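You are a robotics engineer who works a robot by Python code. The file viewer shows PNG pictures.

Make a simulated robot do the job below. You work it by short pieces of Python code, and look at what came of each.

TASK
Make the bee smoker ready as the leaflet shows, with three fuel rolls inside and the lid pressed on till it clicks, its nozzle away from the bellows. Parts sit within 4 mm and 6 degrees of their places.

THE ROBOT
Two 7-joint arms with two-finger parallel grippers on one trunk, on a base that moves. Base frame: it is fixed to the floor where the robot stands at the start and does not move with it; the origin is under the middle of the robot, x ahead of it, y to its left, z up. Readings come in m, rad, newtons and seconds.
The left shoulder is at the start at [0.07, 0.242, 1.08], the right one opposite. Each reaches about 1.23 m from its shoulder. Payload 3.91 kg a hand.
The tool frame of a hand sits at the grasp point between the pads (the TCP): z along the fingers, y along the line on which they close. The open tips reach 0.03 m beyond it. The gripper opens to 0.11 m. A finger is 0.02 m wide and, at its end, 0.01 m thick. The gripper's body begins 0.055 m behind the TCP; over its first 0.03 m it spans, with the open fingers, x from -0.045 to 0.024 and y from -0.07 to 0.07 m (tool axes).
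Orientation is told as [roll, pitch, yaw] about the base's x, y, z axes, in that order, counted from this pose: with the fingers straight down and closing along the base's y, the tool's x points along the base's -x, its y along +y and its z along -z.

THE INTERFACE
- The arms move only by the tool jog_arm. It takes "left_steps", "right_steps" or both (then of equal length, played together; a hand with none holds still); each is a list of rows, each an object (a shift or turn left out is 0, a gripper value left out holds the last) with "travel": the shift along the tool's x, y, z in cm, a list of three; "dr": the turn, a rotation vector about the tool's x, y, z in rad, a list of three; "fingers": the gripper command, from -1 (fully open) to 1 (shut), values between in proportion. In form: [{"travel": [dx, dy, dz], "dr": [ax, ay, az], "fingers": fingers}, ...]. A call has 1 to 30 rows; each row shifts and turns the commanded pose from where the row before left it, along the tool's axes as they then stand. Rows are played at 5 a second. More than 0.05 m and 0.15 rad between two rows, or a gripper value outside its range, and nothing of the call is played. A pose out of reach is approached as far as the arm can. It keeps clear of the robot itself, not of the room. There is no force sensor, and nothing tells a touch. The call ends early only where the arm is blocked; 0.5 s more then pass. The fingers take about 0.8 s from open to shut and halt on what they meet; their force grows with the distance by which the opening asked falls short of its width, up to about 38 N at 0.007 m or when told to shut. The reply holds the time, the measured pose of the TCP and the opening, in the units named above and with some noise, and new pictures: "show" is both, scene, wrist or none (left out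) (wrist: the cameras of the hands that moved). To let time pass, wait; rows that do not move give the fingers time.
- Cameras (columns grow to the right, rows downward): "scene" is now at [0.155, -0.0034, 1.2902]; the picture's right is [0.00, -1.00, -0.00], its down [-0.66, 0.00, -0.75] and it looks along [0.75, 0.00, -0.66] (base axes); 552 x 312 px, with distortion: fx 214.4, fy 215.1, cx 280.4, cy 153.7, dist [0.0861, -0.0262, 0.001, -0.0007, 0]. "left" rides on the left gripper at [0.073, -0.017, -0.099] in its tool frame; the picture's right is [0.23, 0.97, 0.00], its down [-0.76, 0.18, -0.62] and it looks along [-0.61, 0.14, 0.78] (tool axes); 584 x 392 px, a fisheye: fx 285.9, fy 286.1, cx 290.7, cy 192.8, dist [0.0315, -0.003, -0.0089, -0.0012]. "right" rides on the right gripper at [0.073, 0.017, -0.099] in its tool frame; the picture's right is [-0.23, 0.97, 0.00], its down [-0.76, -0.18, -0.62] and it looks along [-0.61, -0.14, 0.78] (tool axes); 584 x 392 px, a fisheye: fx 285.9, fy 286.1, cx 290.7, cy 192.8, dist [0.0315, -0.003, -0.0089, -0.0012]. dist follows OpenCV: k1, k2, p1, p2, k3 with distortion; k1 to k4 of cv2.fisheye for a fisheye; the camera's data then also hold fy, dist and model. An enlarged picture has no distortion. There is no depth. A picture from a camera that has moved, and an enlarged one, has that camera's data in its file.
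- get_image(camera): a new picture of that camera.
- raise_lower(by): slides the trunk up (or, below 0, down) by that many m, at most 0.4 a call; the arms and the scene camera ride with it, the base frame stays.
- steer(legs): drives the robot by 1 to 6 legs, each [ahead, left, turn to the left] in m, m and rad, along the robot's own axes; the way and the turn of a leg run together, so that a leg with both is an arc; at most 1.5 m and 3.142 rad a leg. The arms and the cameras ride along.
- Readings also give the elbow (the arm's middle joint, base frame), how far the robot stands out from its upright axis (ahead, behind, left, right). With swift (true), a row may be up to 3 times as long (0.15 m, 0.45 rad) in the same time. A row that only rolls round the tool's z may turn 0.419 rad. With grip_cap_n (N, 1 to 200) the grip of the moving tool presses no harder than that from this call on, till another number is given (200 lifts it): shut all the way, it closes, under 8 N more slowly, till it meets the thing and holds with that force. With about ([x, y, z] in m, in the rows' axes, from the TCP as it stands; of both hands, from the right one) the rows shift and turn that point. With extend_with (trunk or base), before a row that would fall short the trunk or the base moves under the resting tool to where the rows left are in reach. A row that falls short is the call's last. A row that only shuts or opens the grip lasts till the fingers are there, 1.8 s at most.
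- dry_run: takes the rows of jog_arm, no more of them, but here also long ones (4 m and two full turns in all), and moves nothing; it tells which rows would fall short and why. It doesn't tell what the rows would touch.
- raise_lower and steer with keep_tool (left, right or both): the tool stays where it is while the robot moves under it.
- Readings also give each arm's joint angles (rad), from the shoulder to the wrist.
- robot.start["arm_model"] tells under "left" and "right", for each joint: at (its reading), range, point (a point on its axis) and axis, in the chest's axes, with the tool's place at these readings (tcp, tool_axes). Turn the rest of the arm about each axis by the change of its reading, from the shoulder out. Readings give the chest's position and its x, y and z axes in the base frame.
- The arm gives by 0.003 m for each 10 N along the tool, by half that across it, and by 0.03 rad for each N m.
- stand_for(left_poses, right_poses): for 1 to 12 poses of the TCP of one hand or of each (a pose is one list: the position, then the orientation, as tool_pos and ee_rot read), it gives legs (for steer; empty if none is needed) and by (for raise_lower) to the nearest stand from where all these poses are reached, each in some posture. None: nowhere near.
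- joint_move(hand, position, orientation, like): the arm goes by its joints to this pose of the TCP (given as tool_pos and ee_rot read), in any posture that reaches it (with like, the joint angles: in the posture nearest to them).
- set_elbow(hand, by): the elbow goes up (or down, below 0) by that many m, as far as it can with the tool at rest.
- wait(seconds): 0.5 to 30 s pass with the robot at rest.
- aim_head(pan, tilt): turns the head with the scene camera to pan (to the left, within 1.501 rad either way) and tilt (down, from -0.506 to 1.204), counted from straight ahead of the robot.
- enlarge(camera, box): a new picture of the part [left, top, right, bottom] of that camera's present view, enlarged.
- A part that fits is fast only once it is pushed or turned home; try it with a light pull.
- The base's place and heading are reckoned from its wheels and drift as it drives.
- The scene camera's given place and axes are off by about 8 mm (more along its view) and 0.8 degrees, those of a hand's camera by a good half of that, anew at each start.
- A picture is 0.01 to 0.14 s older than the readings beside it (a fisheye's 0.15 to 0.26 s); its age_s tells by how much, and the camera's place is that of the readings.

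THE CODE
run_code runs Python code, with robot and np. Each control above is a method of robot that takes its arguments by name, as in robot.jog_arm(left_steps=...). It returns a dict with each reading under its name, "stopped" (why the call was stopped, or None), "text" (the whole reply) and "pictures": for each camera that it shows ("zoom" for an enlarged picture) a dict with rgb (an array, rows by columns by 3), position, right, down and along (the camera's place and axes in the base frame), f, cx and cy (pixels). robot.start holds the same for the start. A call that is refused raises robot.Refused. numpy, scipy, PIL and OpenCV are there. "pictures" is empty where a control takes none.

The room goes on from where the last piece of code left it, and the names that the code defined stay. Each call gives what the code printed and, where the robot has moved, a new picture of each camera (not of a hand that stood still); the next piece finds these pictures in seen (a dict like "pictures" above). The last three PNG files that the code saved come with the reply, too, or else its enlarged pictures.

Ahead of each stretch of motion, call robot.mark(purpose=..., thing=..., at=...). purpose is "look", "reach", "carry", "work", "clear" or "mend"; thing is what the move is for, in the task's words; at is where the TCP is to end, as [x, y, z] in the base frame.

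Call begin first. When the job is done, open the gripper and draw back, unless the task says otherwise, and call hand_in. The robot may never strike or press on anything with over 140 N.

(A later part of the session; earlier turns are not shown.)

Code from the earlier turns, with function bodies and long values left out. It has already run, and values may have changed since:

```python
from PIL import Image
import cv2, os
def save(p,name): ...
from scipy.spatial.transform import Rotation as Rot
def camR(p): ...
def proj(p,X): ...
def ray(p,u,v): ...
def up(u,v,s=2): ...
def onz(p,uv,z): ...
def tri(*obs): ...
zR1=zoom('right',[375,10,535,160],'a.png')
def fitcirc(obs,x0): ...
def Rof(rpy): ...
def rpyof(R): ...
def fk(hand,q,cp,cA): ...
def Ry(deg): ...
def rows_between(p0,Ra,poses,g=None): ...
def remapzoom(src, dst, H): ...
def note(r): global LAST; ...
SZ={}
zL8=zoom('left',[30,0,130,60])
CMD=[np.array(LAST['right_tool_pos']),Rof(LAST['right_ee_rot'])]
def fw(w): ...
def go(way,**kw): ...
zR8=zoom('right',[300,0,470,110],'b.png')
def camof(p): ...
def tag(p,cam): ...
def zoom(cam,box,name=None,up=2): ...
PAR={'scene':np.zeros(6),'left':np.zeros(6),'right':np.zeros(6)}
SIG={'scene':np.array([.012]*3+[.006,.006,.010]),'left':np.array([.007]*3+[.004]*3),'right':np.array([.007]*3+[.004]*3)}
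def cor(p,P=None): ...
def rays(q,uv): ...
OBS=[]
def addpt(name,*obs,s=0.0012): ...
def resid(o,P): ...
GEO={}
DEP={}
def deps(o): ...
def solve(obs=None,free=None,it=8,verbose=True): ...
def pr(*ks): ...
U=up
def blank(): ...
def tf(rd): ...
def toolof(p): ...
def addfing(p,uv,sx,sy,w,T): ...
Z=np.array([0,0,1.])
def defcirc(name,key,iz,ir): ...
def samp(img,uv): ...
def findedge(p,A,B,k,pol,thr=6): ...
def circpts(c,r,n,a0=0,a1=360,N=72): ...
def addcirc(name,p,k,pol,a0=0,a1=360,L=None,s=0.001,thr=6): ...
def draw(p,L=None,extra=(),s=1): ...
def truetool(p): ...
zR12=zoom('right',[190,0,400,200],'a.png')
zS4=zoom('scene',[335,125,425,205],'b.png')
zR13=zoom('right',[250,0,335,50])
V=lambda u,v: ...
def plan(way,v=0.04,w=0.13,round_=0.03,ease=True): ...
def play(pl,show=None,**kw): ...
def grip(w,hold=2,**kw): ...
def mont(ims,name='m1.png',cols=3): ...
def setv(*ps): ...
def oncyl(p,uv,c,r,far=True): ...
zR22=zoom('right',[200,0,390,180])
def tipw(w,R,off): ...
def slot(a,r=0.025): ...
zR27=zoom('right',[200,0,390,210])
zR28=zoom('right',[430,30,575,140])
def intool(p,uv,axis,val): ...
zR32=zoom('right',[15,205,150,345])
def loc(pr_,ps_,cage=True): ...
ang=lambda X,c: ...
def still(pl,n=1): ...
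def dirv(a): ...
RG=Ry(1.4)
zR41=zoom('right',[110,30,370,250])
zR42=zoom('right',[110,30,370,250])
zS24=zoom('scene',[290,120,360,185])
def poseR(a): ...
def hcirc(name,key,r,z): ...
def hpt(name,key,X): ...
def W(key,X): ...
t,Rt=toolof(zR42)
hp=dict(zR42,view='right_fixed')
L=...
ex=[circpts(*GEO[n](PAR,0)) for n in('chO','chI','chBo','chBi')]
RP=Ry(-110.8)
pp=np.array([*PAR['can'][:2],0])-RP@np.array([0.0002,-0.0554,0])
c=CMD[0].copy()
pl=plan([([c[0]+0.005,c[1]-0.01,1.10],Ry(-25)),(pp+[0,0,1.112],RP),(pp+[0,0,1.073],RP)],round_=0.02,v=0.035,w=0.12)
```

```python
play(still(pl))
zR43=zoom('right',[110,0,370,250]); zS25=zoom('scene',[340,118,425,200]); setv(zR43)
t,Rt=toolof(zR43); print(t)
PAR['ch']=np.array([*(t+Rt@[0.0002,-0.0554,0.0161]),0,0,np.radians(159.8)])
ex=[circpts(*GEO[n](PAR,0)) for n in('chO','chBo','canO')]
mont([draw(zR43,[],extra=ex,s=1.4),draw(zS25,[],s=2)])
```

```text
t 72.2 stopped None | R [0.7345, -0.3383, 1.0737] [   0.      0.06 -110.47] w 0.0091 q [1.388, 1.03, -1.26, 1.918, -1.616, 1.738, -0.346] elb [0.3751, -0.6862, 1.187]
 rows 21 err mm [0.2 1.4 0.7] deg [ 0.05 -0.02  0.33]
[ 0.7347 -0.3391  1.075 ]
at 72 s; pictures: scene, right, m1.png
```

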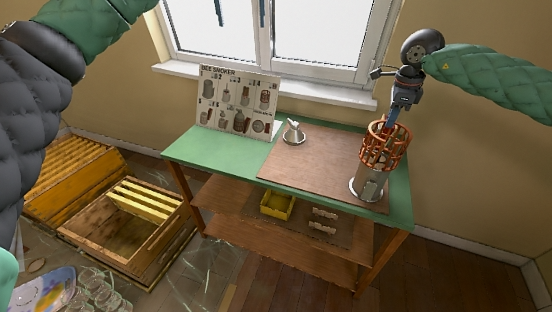

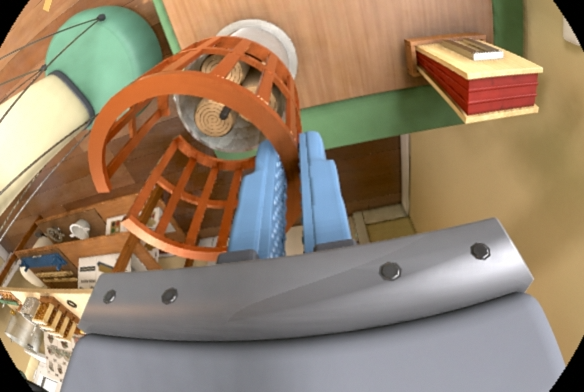

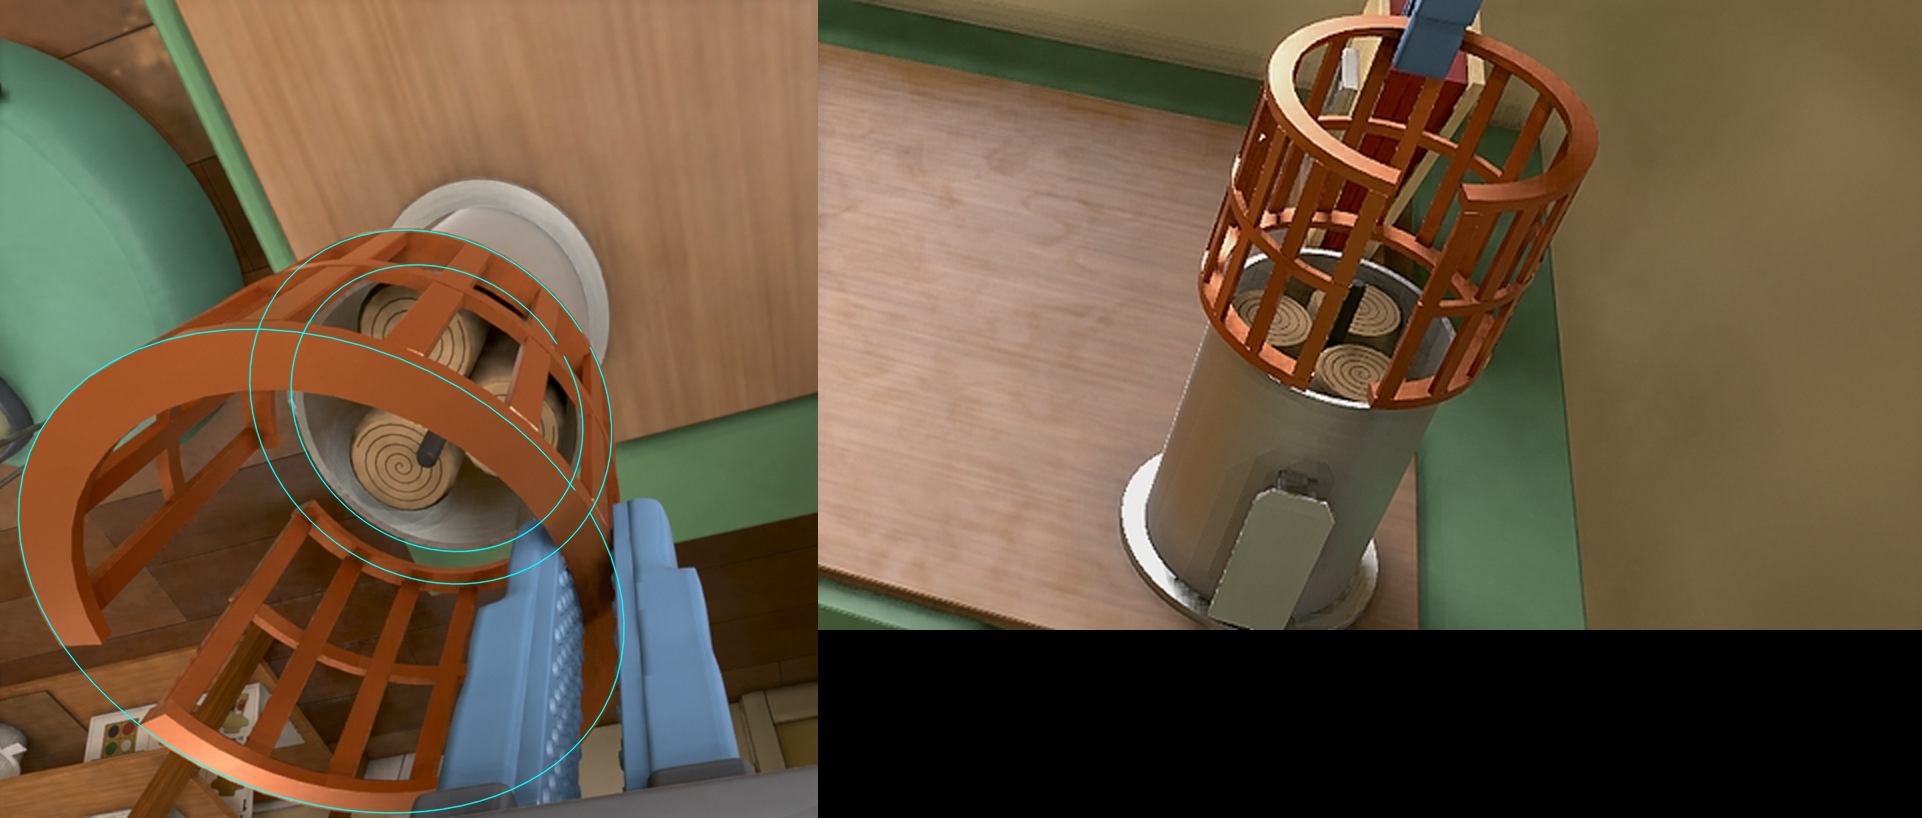

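```python
PAR['foot']=np.array([0.0595,0.798]); GEO['footO']=lambda P,p:(np.array([P['can'][0],P['can'][1],P['foot'][1]]),P['foot'][0],Z); DEP['footO']=['can','foot']
for k in (6,3):
    addcirc('footO',zR12,k,-1,a0=100,a1=140); addcirc('footO',zR27,k,-1,a0=10,a1=120); addcirc('footO',zS4,k,-1,a0=60,a1=125); addcirc('footO',zR1,k,-1,a0=250,a1=320); addcirc('footO',zR8,k,-1,a0=250,a1=350)
    solve(free=lambda k:k=='foot',it=3,verbose=False)
pr('foot')
zR44=zoom('right',[160,10,310,170]); zS26=zoom('scene',[350,140,400,190]); zS27=zoom('scene',[360,115,420,165]); zS28=zoom('scene',[345,160,400,208])
for n,r_,a,z in [('bNo_',.0596,-12.1,-0.110),('bFo_',.0596,12.1,-0.110),('bNi_',.051,-12.1,-0.105),('bFi_',.051,12.1,-0.105)]: hpt(n,'ch',r_*dirv(a)+[0,0,z])
ex=[circpts(*GEO[n](PAR,0)) for n in('chBo','canO','footO')]+[[GEO[n](PAR,0)] for n in('bNo_','bFo_','bNi_','bFi_','cNo','cFo')]
mont([draw(zR44,[],s=1.5,extra=ex),draw(zS26,[],s=2,extra=ex[3:]),draw(zR44,[],s=1.5),draw(zS27,[],s=2,extra=ex[3:])],cols=2)
```

```text
foot [0.0605 0.796 ] +- [0.1 0.4]
at 72 s; pictures: m1.png
```

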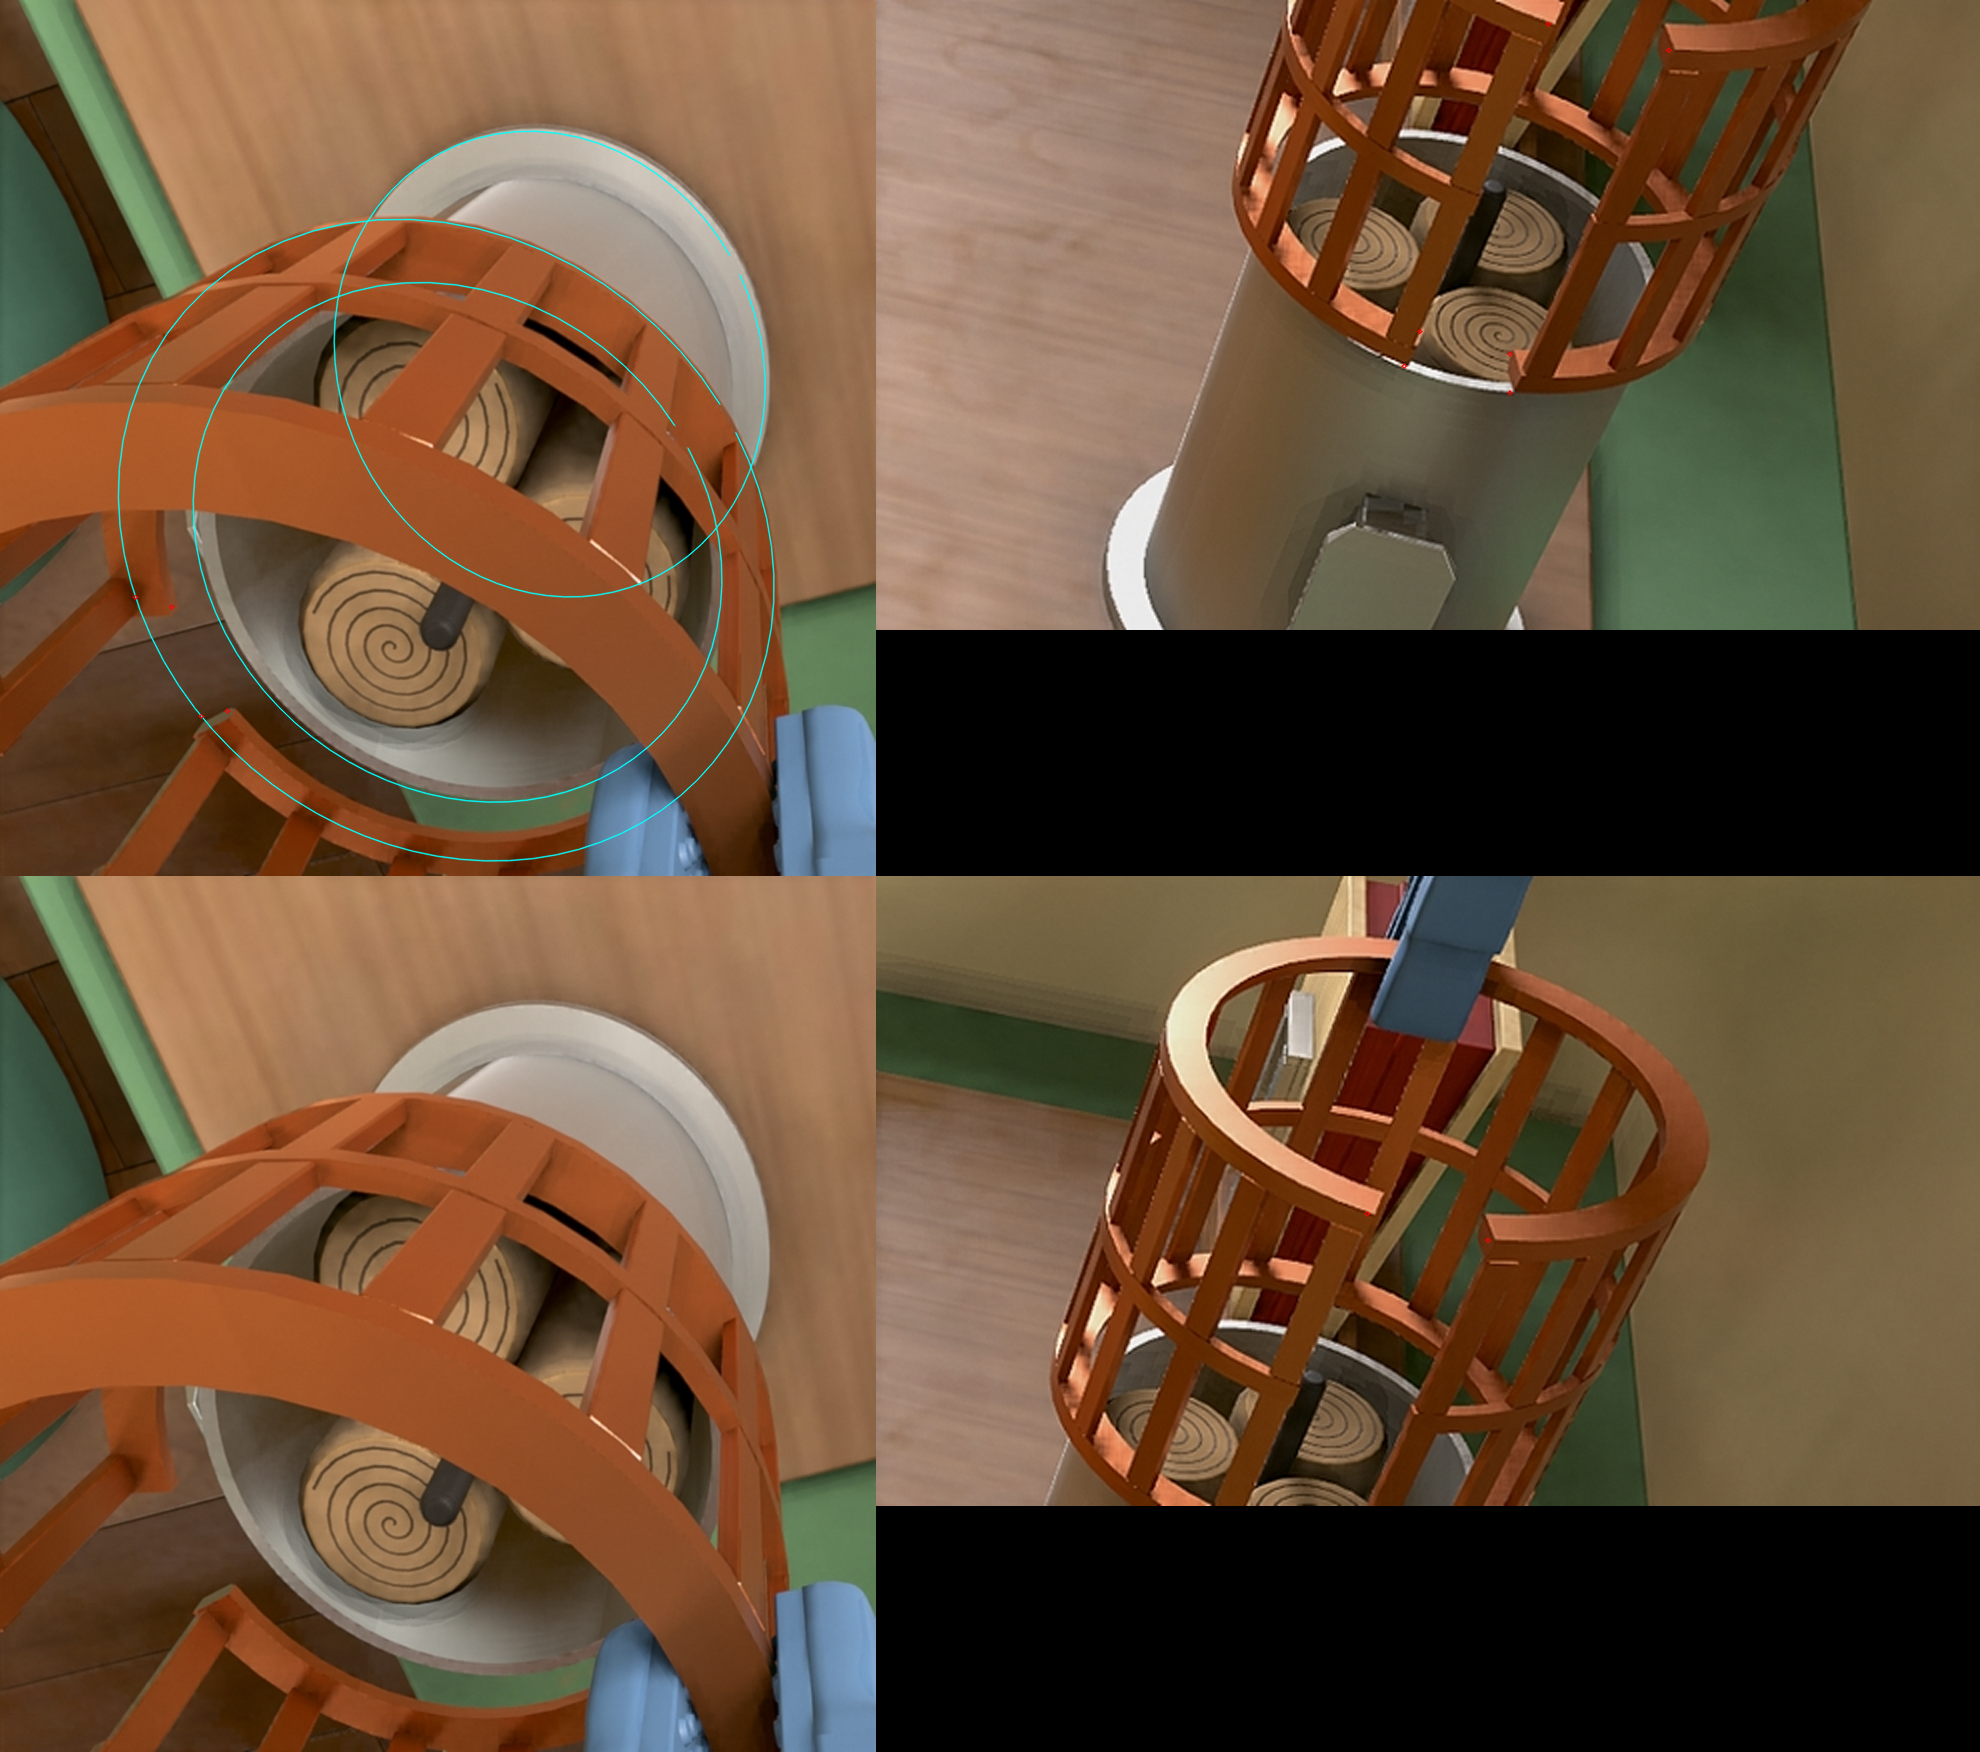

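```python
hcirc('chBi2','ch',0.0508,-0.110)
L=[('gpt','cNo',zS27,np.array([U(1371-876,1215-876)]),.0007),('gpt','cFo',zS27,np.array([U(1496-876,1243-876)]),.0007),
   ('gpt','bFo_',zS26,np.array([U(1517-876,392)]),.0007),('gpt','bNo_',zS26,np.array([U(1408-876,365)]),.0007),
   ('gpt','cNo',zR43,np.array([up(64,645,1.4)]),.002),('gpt','cFo',zR43,np.array([up(141,721,1.4)]),.002),
   ('gpt','bNi_',zR44,np.array([V(171,612)]),.002),('gpt','bFi_',zR44,np.array([V(230,716)]),.002)]
for n in('railL','railR'): pass
L+=[('pt','railL',zS26,np.array([U(1455-876,577)]),.0007),('pt','railR',zS26,np.array([U(1326-876,549)]),.0007)]
for k in (5,3,2.5):
    addcirc('canO',zR44,k,0,a0=185,a1=290,L=L); addcirc('footO',zR44,k+2,-1,a0=0,a1=100,L=L)
    addcirc('chBo',zR44,k,0,a0=15,a1=110,L=L); addcirc('chBi2',zR44,k,0,a0=185,a1=255,L=L); addcirc('chO',zR43,k,0,a0=85,a1=140,L=L); addcirc('chI',zR43,k,0,a0=30,a1=110,L=L)
    addcirc('canO',zS26,k,-1,a0=-50,a1=30,L=L); addcirc('canI',zS26,k,1,a0=-50,a1=30,L=L); addcirc('footO',zS28,k,-1,a0=60,a1=125,L=L)
    addcirc('chBo',zS26,k,0,a0=80,a1=230,L=L); addcirc('chO',zS27,k,0,a0=-110,a1=70,L=L); addcirc('chI',zS27,k,0,a0=50,a1=145,L=L)
    solve(L,free=lambda k:k in('ch',zR43['view'],zS26['view']),it=4,verbose=k<3)
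pr('ch',zR43['view'],zS26['view'])
print('deg',np.degrees(PAR['ch'][3:]),'top',(PAR['ch'][:3]-PAR['can'][:3])*1e3,'bottom',(W('ch',[0,0,-.11])[0]-PAR['can'][:3])*1e3)
mont([draw(zR44,L),draw(zR43,L),draw(zS26,L),draw(zS27,L),draw(zS28,L)])
```

```text
big gpt cFo right_0.7764_-0.2759_1.1729_-0.5175 2.3
ch [ 0.6821 -0.3194  1.06   -0.0014  0.0011  2.8031] +- [0.2 0.2 0.2 1.3 1.5 3.6]
right_0.7764_-0.2759_1.1729_-0.5175 [ 0.0001  0.0002  0.0003 -0.0017  0.0002  0.0008] +- [0.9 1.  1.1 0.3 0.3 0.3]
scene_0.1579_-0.0026_1.4424_0.0028 [ 0.0002  0.0001  0.0008  0.     -0.0001 -0.0002] +- [0.6 0.5 1.  0.4 0.4 0.4]
deg [ -0.0787   0.0644 160.6074] top [ -0.4579   0.4434 120.3365] bottom [-0.5816  0.2924 10.3367]
at 72 s; pictures: m1.png
```

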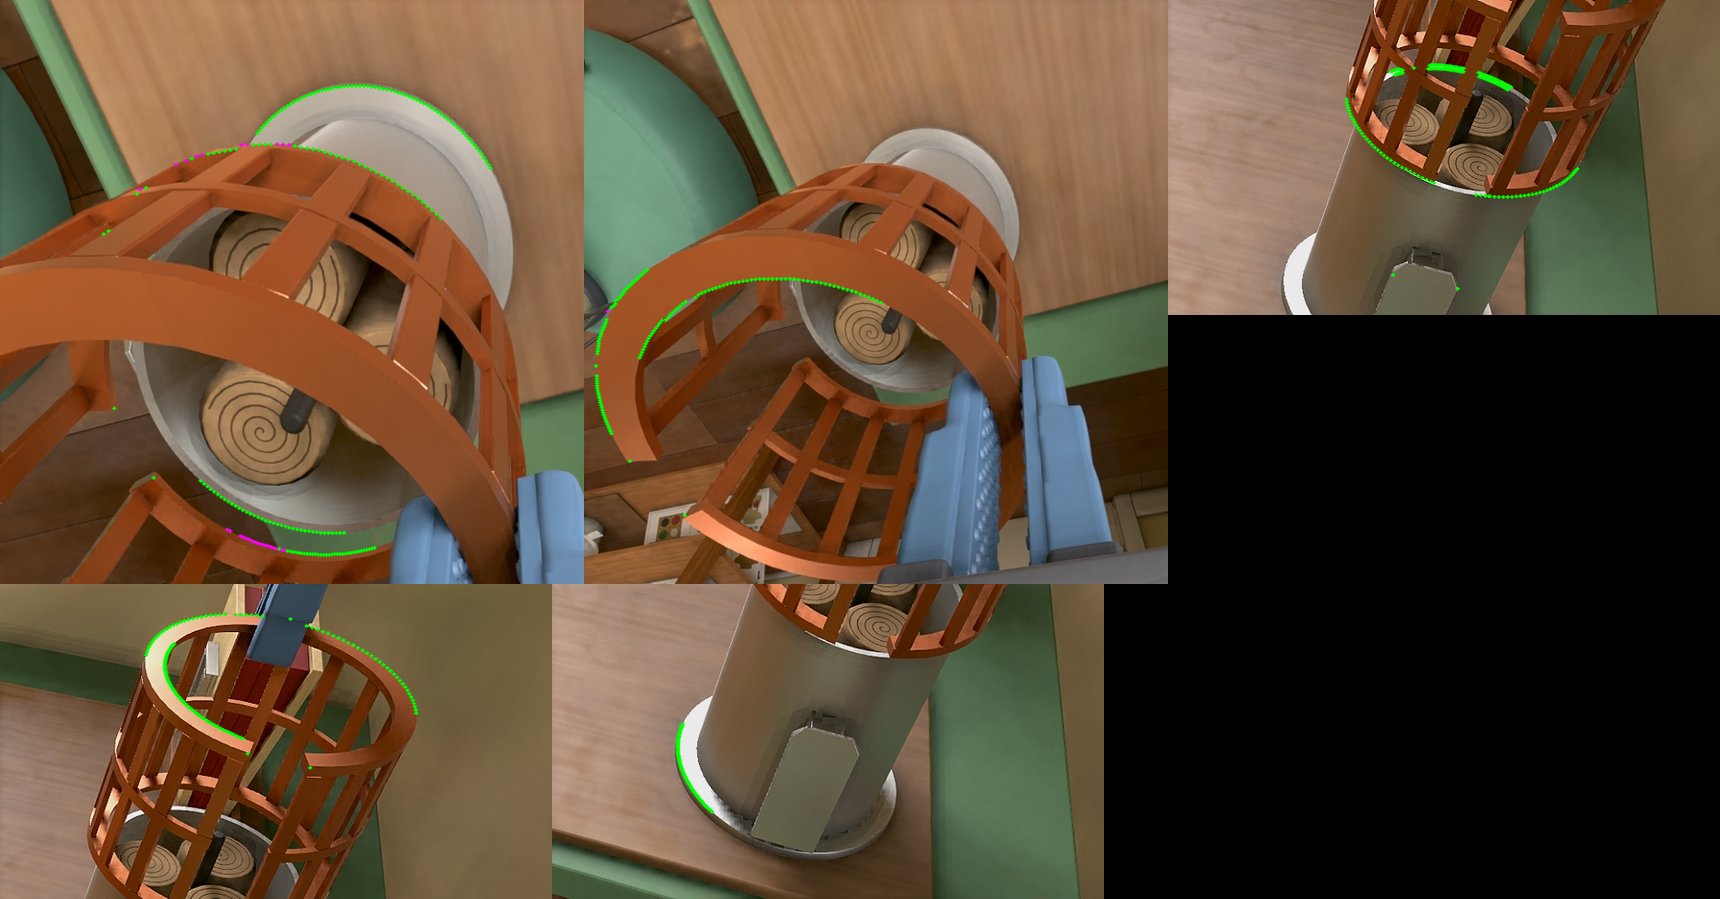

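```python
cen=CMD[0]+CMD[1]@np.array([0.0002,-0.0554,0])+np.array([0.0004,-0.0006,0]); RP=Ry(-111.5); pp=cen-RP@np.array([0.0002,-0.0554,0])
play(still(plan([(pp+[0,0,-0.004],RP),(pp+[0,0,-0.022],RP)],v=0.006,round_=0.001)))
zR45=zoom('right',[160,10,310,170]); zS29=zoom('scene',[350,140,400,190]); setv(zR45)
mont([cv2.addWeighted(zR44['rgb'],.5,zR45['rgb'],.5,0),draw(zS29,[],s=2,extra=[circpts(*GEO['canO'](PAR,0)),[PAR['railL']],[PAR['railR']]])])
```

```text
t 73.6 stopped None | R [0.7354, -0.3404, 1.0524] [   0.      0.23 -111.44] w 0.0091 q [1.361, 1.035, -1.269, 1.918, -1.639, 1.712, -0.333] elb [0.3709, -0.6893, 1.1797]
 rows 6 err mm [1.  0.5 1.4] deg [ 0.21 -0.08  0.06]
at 74 s; pictures: scene, right, m1.png
```

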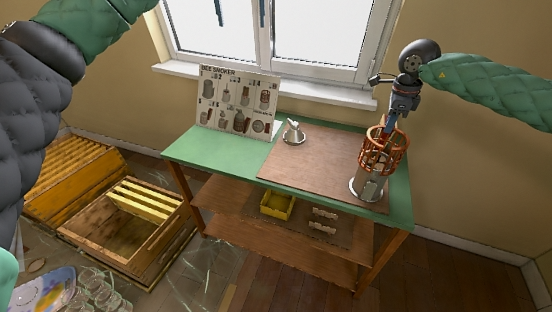

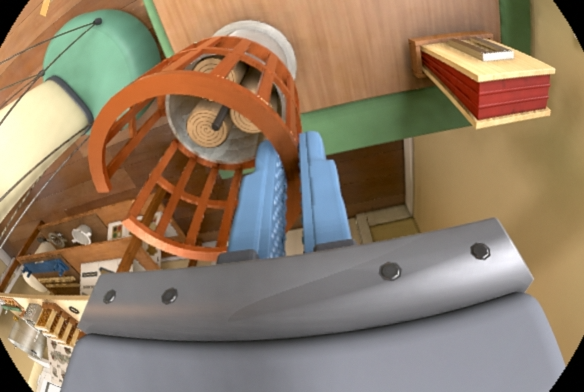

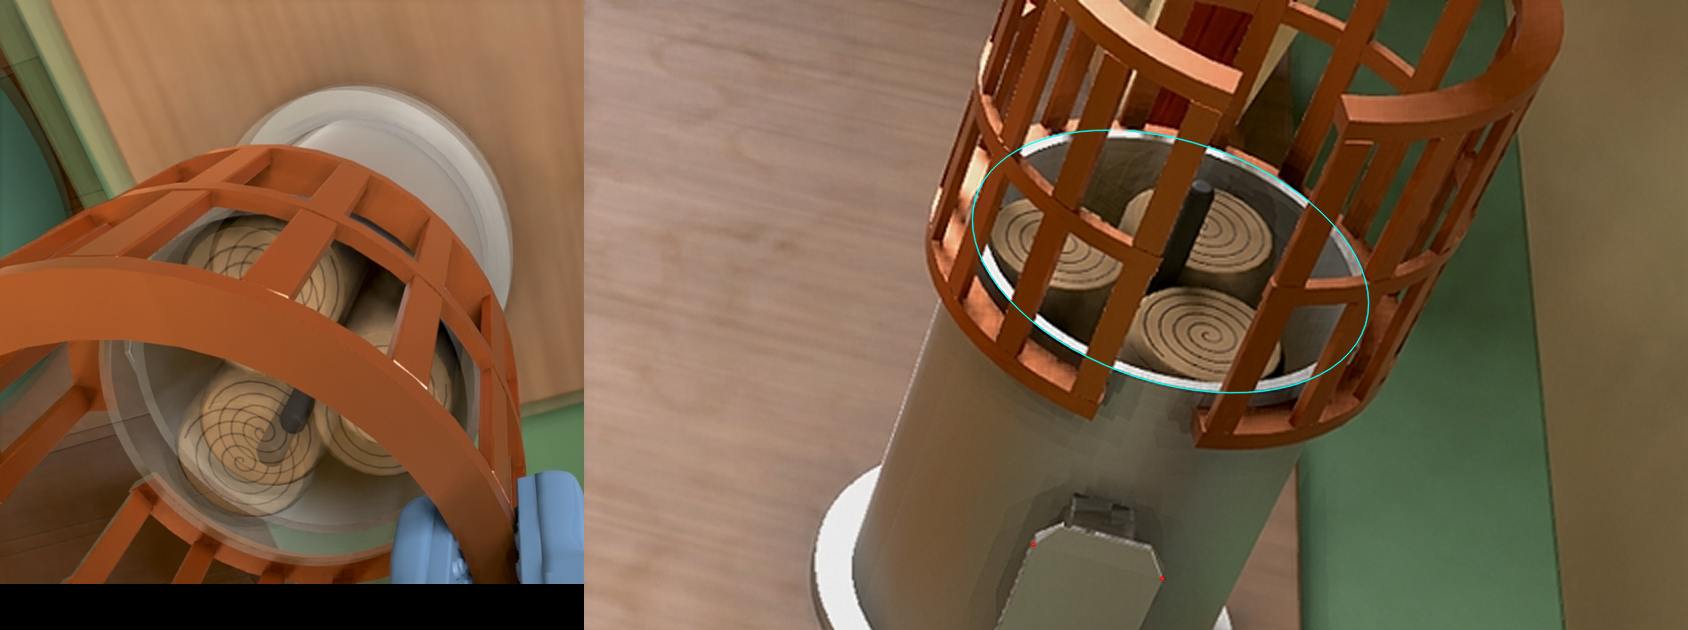

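```python
p=CMD[0].copy()
play(still(plan([([p[0]-0.0003,p[1]-0.001,0.9715],RP)],v=0.012)))
zR46=zoom('right',[110,0,370,250]); zS30=zoom('scene',[345,140,410,205]); setv(zR46)
print(toolof(zR46)[0])
mont([cv2.addWeighted(zR43['rgb'],.4,zR46['rgb'],.6,0),draw(zS30,[],s=2,extra=[circpts(*GEO['canO'](PAR,0)),[PAR['railL']],[PAR['railR']]])])
```

```text
t 75.5 stopped None | R [0.7345, -0.3404, 0.9734] [   0.      0.23 -111.44] w 0.0091 q [1.293, 1.04, -1.33, 1.913, -1.712, 1.609, -0.342] elb [0.3647, -0.6935, 1.1538]
 rows 9 err mm [0.4 1.5 1.9] deg [ 0.21 -0.08  0.06]
[ 0.7336 -0.3406  0.9741]
at 75 s; pictures: scene, right, m1.png
```

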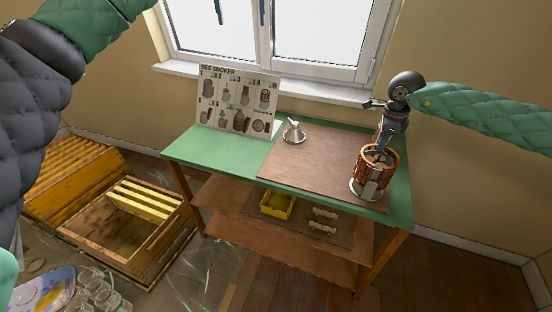

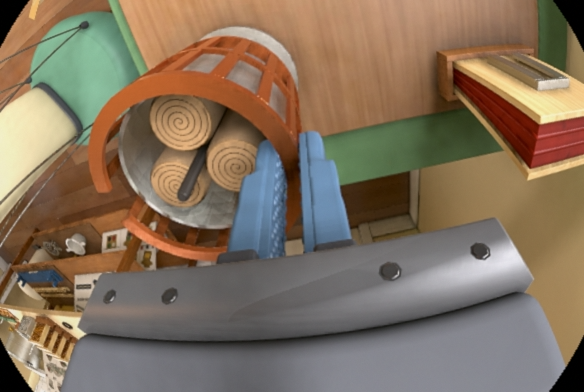

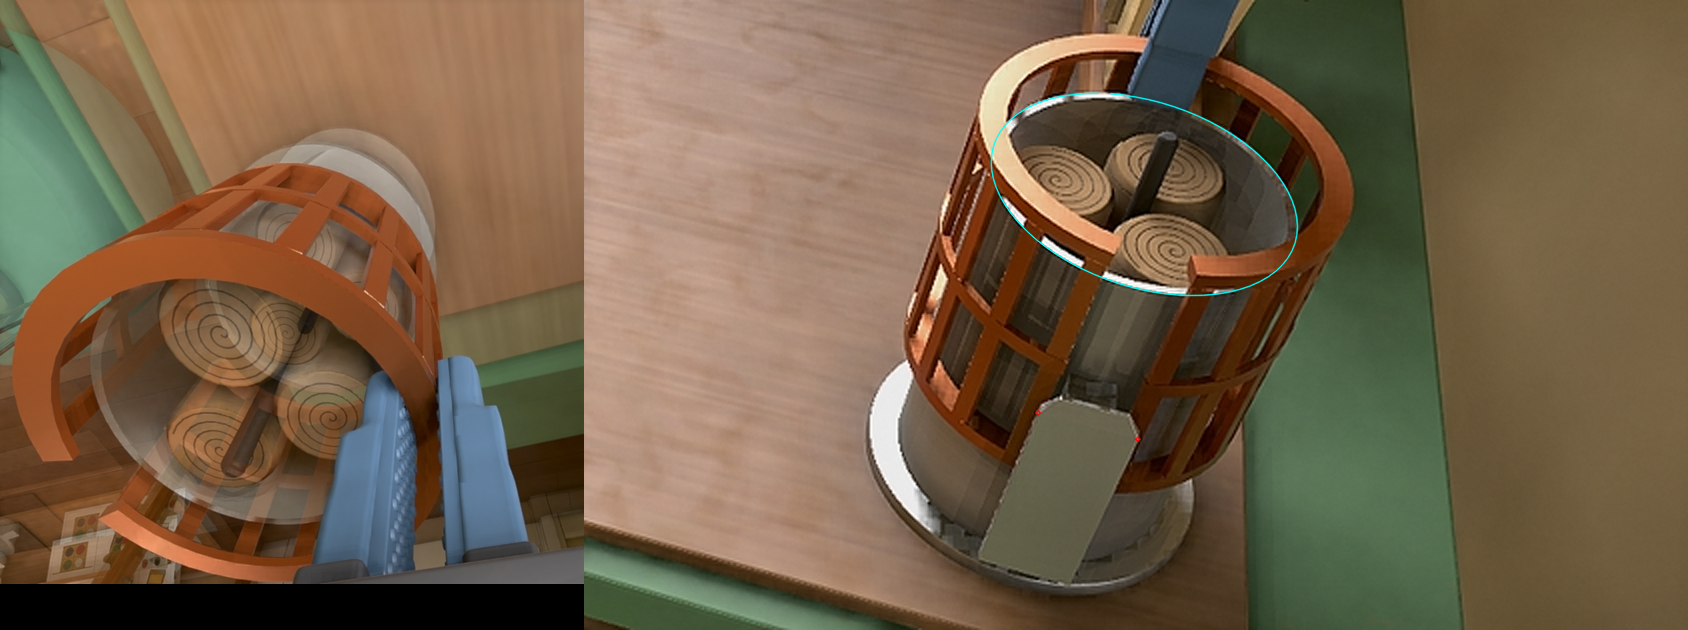

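```python
zR47=zoom('right',[430,35,584,185])
robot.mark(purpose='clear',thing='cage',at=list(CMD[0]))
grip(0.03,hold=2)
zR48=zoom('right',[110,0,370,250]); zS31=zoom('scene',[345,140,410,205]); setv(zR48)
PAR['ch']=np.array([*PAR['can'][:2],0.9075,0,0,np.radians(159.8)])
ex=[circpts(*GEO['canO'](PAR,0)),circpts(*GEO['chO'](PAR,0)),[PAR['railL']],[PAR['railR']]]
mont([draw(zR48,[],extra=ex),draw(zS31,[],s=2,extra=ex)])
```

```text
t 76.4 stopped None | R [0.7341, -0.3411, 0.9714] [   0.      0.23 -111.44] w 0.0301 q [1.292, 1.04, -1.33, 1.911, -1.71, 1.607, -0.346] elb [0.3672, -0.6897, 1.1541]
at 76 s; pictures: scene, right, m1.png
```

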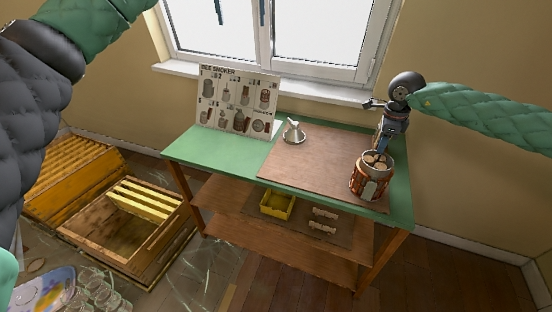

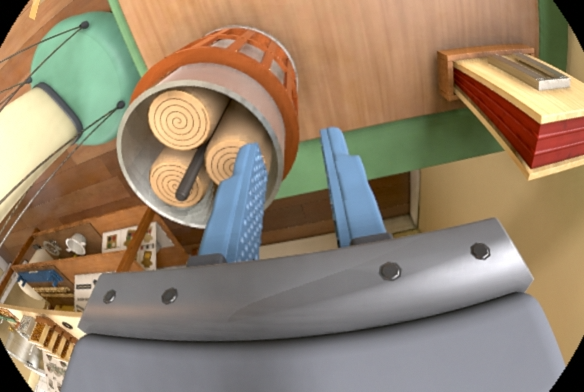

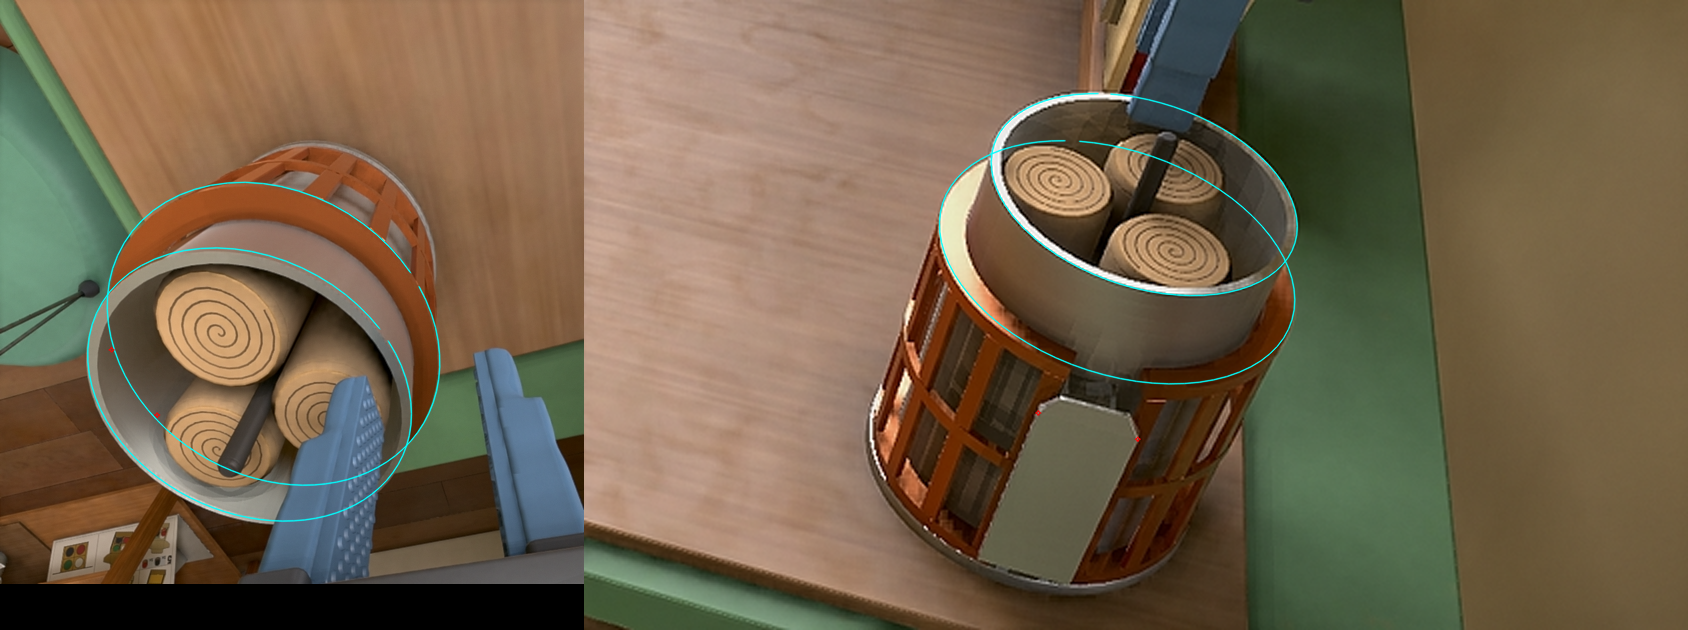

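```python
zR49=zoom('right',[470,45,580,110]); setv(zR47,zR49)
zS32=zoom('scene',[355,165,395,203])
R2=lambda p,s=1.7:cv2.resize(p['rgb'],None,fx=s,fy=s,interpolation=cv2.INTER_CUBIC)
mont([R2(zR47),R2(zR49),R2(zL8),R2(SZ['bel'])],cols=2)
```

```text
at 76 s; pictures: m1.png
```

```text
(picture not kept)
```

```python
s_=966/584; Q=lambda u,v:up(u%966,v%966,s_); SB=SZ['bel']
for k in (8,3):
    addcirc('canO',zR48,k,0,a0=60,a1=250); addcirc('canI',zR48,k,0,a0=100,a1=200); solve(free=lambda k:k==zR48['view'],it=3,verbose=False)
addpt('chTN',(zR47,Q(548,728)),(zR49,Q(1446,850)),(zL8,Q(200,1383)),(SB,Q(1352,1188)),(zR28,V(364,1341-630)))
addpt('chTF',(zR47,Q(698,688)),(zR49,Q(1625,804)),(zL8,Q(224,1506)),(SB,Q(1353,1132)),(zR32,U(581,568)),(zR28,V(451,1319-630)))
addpt('chWN',(zR47,Q(537,751)),(zR49,Q(1433,879)),(zL8,Q(168,1368)),(SB,Q(1371,1190)))
addpt('chWF',(zR47,Q(686,713)),(zR49,Q(1610,834)),(SB,Q(1373,1134)))
addpt('chBN',(zR49,Q(1263,816)),(zL8,Q(393,1402)),(zR32,U(947,377)))
addpt('chBF',(zR49,Q(1385,779)),(zL8,Q(405,1510)),(zR32,U(805,314)))
addpt('slN',(zL8,Q(215,1420)),(zR32,U(733,593)),(zR49,Q(1490,828)))
addpt('slF',(zL8,Q(222,1469)),(zR32,U(651,569)),(zR49,Q(1553,813)))
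addpt('bNP',(zR47,Q(533,815)),(zR49,Q(1431,952)),(SB,Q(1403,1156)),(zR28,V(349,1388-630)))
addpt('bFP',(zR32,U(232,710)),(zL8,Q(105,1577)),(SB,Q(1405,1021)),(zR28,V(589,1331-630)))
addpt('bNM',(zR47,Q(469,953)),(SB,Q(1555,1183)),(zR28,V(316,1482-630)))
addpt('bFM',(zR47,Q(828,886)),(SB,Q(1544,1042)))
addpt('hold',(zR47,Q(280,716)),(zR49,Q(1133,836)),(zR32,U(1089,389)))
solve(it=3)
pr('can','bNP','bFP','bNM','bFM')
o=(PAR['bNP']+PAR['bFP'])/2; ey=PAR['bNP']-PAR['bFP']; ey[2]=0; ey/=np.linalg.norm(ey); ex_=np.cross(ey,Z); BA=np.array([ex_,ey,Z]); print(o,np.degrees(np.arctan2(ex_[1],ex_[0])))
for k in('bNP','bFP','bNM','bFM','chTN','chTF','chWN','chWF','chBN','chBF','slN','slF','hold'): print(k,(BA@(PAR[k]-o)*1e3).round(1))
CA=np.array([dirv(159.8),dirv(249.8),Z])
for k in('railL','railR','railLb','railRb','neckL','neckR'): print(k,(CA@(PAR[k]-PAR['can'][:3])*1e3).round(1))
def onplane(p,uv,o,n):
    q=cor(p); d=ray(q,*uv); return q['position']+d*((o-q['position'])@n)/(d@n)
for uv in [(837,339),(831,327),(899,368),(913,361),(594,553)]: print(uv,(BA@(onplane(zR32,U(*uv),PAR['chBF'],ex_)-o)*1e3).round(1))
Image.fromarray(R2(zS32,2)).save('m1.png')
```

```text
big pt roll1 left_0.8251_0.1045_1.2574_0.1424 2.6
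 big pt roll2 left_0.8251_0.1045_1.2574_0.1424 2.1
 big circ cageI left_0.8257_0.1060_1.4064_0.1428 2.1
 big circ cageI right_0.6694_-0.3996_1.1624_-0.1406 2.0
 big pt chTF left_0.8257_0.1060_1.4064_0.1428 5.9
 big pt chTF right_1.0360_-0.0752_1.0205_-0.5552 37.9
 big pt chTF right_0.7289_-0.2381_1.1774_-0.5217 2.4
 big pt chBN left_0.8257_0.1060_1.4064_0.1428 3.0
 big pt chBN right_1.0360_-0.0752_1.0205_-0.5552 40.8
 big pt chBF right_0.7762_-0.2802_1.0723_-0.5110 12.1
 big pt chBF left_0.8257_0.1060_1.4064_0.1428 8.5
 big pt chBF right_1.0360_-0.0752_1.0205_-0.5552 27.5
 big pt slN left_0.8257_0.1060_1.4064_0.1428 5.1
 big pt slN right_1.0360_-0.0752_1.0205_-0.5552 11.6
 big pt slF left_0.8257_0.1060_1.4064_0.1428 3.9
 big pt slF right_1.0360_-0.0752_1.0205_-0.5552 13.1
 big pt bFP right_1.0360_-0.0752_1.0205_-0.5552 127.8
 big pt hold right_0.7765_-0.2781_1.0720_-0.5119 3.2
 big pt hold right_1.0360_-0.0752_1.0205_-0.5552 132.6
can [ 0.6825 -0.3198  0.9398  0.0499  0.0468] +- [0.3 0.3 0.8 0.1 0.1]
bNP [ 0.88   -0.4045  0.9385] +- [0.6 0.5 1. ]
bFP [ 0.9747 -0.4362  0.9374] +- [1.  1.  1.2]
bNM [ 0.8638 -0.4529  0.9382] +- [0.6 0.6 1. ]
bFM [ 0.9583 -0.485   0.9388] +- [1.2 1.2 1.2]
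[ 0.9273 -0.4204  0.938 ] 71.52823347171439
bNP [ 0.  49.9  0.6]
bFP [  0.  -49.9  -0.6]
bNM [-50.9  49.9   0.3]
bFM [-51.5 -49.9   0.8]
chTN [  8.   20.  -35.8]
chTF [ 12.9  -7.3 -25.2]
chWN [  0.8  20.2 -35.7]
chWF [  0.5 -21.7 -36.2]
chBN [   4.6   13.5 -116.8]
chBF [ 24.3   4.6 -82.7]
slN [  5.7  -1.4 -47.3]
slF [ 12.6   1.6 -31.5]
hold [   7.9   57.2 -126.3]
railL [ 69.6  15.9 -47.6]
railR [ 69.7 -15.9 -47.8]
railLb [  69.7   16.5 -127.9]
railRb [  70.   -16.  -128.9]
neckL [ 49.2   7.8 -46.8]
neckR [ 49.9  -8.  -46.1]
(837, 339) [ 24.3   9.  -98.2]
(831, 327) [  24.3   12.  -100.6]
(899, 368) [ 24.3  -7.6 -97.4]
(913, 361) [  24.3   -9.4 -100.7]
(594, 553) [ 24.3  19.6 -34.2]
at 76 s; pictures: m1.png
```

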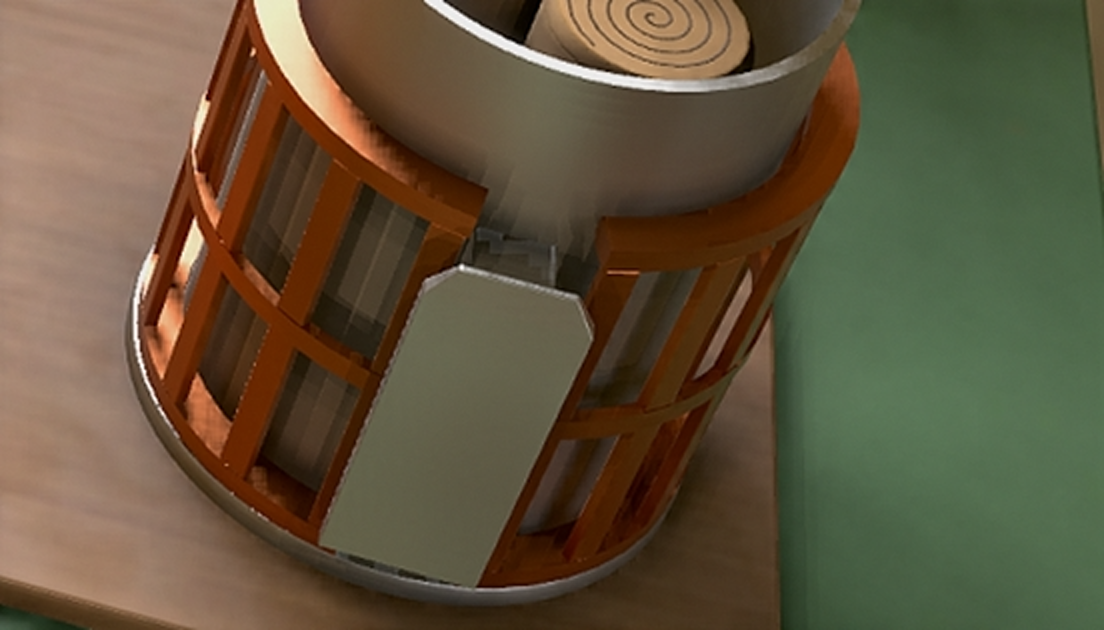

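```python
sw={'chTF':'chTN','chBN':'chBF','chBF':'chBN','slN':'slF','slF':'slN','bFP':'bNP'}
OBS[:]=[((o[0],sw[o[1]],*o[2:]) if o[2] is zR32 else o) for o in OBS if not(o[2] is zR32 and o[1]=='hold')]
addpt('hold',(zR32,U(693,211)))
for k in sw.values(): PAR[k]=tri(*[(cor(o[2]),o[3][0]) for o in OBS if o[1]==k])[0]
PAR['chTF']=tri(*[(cor(o[2]),o[3][0]) for o in OBS if o[1]=='chTF'])[0]
addpt('rtL',(zS32,U(578,298)),(zR13,V(414,199)),(zR22,(276,38)),s=0.0015); addpt('rtR',(zS32,U(461,267)),(zR13,V(626,233)),s=0.0015)
solve(it=4)
o=(PAR['bNP']+PAR['bFP'])/2; ey=PAR['bNP']-PAR['bFP']; ey[2]=0; ey/=np.linalg.norm(ey); ex_=np.cross(ey,Z); BA=np.array([ex_,ey,Z]); print(o,np.degrees(np.arctan2(ex_[1],ex_[0])))
for k in('bNP','bFP','bNM','bFM','chTN','chTF','chWN','chWF','chBN','chBF','slN','slF','hold'): print(k,(BA@(PAR[k]-o)*1e3).round(1))
for k in('railL','railR','rtL','rtR'): print(k,(CA@(PAR[k]-PAR['can'][:3])*1e3).round(1))
for uv in [(837,339),(831,327),(899,368),(913,361),(594,553)]: print(uv,(BA@(onplane(zR32,U(*uv),PAR['chBF'],ex_)-o)*1e3).round(1))
for uv,z in [((367,174),'railL'),((362,222),'railL'),((669,224),'railL'),((663,269),'railL'),((414,199),'rtL'),((411,222),'rtL'),((624,253),'rtL')]: print(uv,(CA@(onplane(zR13,V(*uv),PAR[z],Z)-PAR['can'][:3])*1e3).round(1))
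def crop(p,c,w,s): 
    x,y=int(c[0]-w),int(c[1]-w); return cv2.resize(p['rgb'][max(y,0):y+2*w,max(x,0):x+2*w],None,fx=s,fy=s,interpolation=cv2.INTER_CUBIC)
mont([crop(zR32,(430,180),70,4),crop(zR13,(345,150),125,2.3),crop(zR49,(240,490),90,3.2)])
```

```text
big pt roll1 left_0.8251_0.1045_1.2574_0.1424 2.6
 big pt roll2 left_0.8251_0.1045_1.2574_0.1424 2.1
 big circ cageI left_0.8257_0.1060_1.4064_0.1428 2.1
 big circ cageI right_0.6694_-0.3996_1.1624_-0.1406 2.0
 big pt hold right_0.7765_-0.2781_1.0720_-0.5119 3.9
 big pt hold right_0.7762_-0.2802_1.0723_-0.5110 2.8
[ 0.9274 -0.4204  0.9378] 71.51477768362149
bNP [ 0.  50.   0.5]
bFP [  0.  -50.   -0.5]
bNM [-50.9  50.    0.3]
bFM [-51.6 -50.1   0.7]
chTN [  8.3  20.5 -35.4]
chTF [  8.1 -20.4 -36. ]
chWN [  0.7  20.2 -35.8]
chWF [  0.6 -21.5 -36.2]
chBN [   7.5   19.7 -109.4]
chBF [   8.6  -19.9 -108.1]
slN [ 10.3   9.1 -38. ]
slF [  9.   -7.6 -39.4]
hold [   7.7   57.8 -124.9]
railL [ 69.6  15.9 -47.6]
railR [ 69.6 -16.  -47.8]
rtL [ 68.3  10.6 -39.1]
rtR [ 68.6 -10.9 -38.8]
(837, 339) [   8.6    9.4 -105.8]
(831, 327) [   8.6   12.6 -108.3]
(899, 368) [   8.6   -8.  -105. ]
(913, 361) [   8.6   -9.9 -108.4]
(594, 553) [  8.6  20.5 -38.8]
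(367, 174) [ 69.7  15.9 -47.6]
(362, 222) [ 65.8  15.9 -47.6]
(669, 224) [ 69.7 -15.8 -47.6]
(663, 269) [ 65.9 -15.9 -47.6]
(414, 199) [ 68.6  10.8 -39.1]
(411, 222) [ 66.7  10.9 -39.1]
(624, 253) [ 67.  -11.  -39.1]
at 76 s; pictures: m1.png
```

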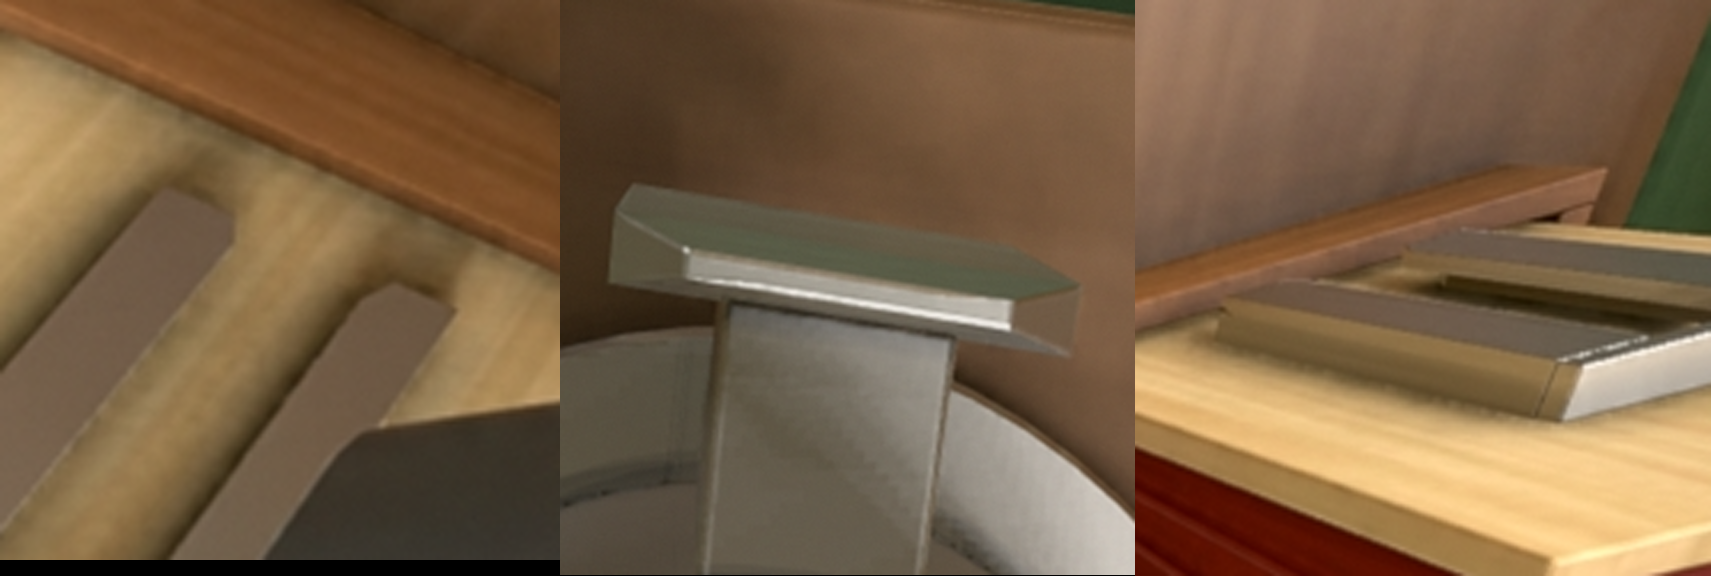

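```python
BO=o.copy(); RBe=Ry(-108.5); gb=BO-0.006*ex_+[0,0,-0.005]; print(gb)
robot.mark(purpose='reach',thing='bellows',at=list(gb))
c=CMD[0].copy()
play(still(plan([(c+[0,0,0.04],CMD[1]),(gb+[0,0,0.075],RBe,0.11),(gb+[0,0,0.045],RBe)],round_=0.02)))
zR50=zoom('right',[150,20,440,250]); zS33=zoom('scene',[355,100,425,165]); setv(zR50)
t,Rt=toolof(zR50); print(t,Rt.T@(BO-t))
ex=[[PAR[k]] for k in('bNP','bFP','bNM','bFM','chTN','chTF','chBN','chBF')]
mont([draw(zR50,[],extra=ex,s=1.5),draw(zS33,[],s=2,extra=ex)])
```

```text
[ 0.9255 -0.4261  0.9328]
t 78.9 stopped None | R [0.9249, -0.4249, 0.9796] [  -0.06    0.11 -108.4 ] w 0.1102 q [1.368, 0.836, -1.328, 1.337, -1.728, 1.62, -0.77] elb [0.4555, -0.6185, 1.1584]
 rows 10 err mm [-0.6  1.2  1.8] deg [0.13 0.02 0.1 ]
[ 0.9252 -0.4237  0.9799] [0.0037 0.0012 0.042 ]
at 79 s; pictures: scene, right, m1.png
```

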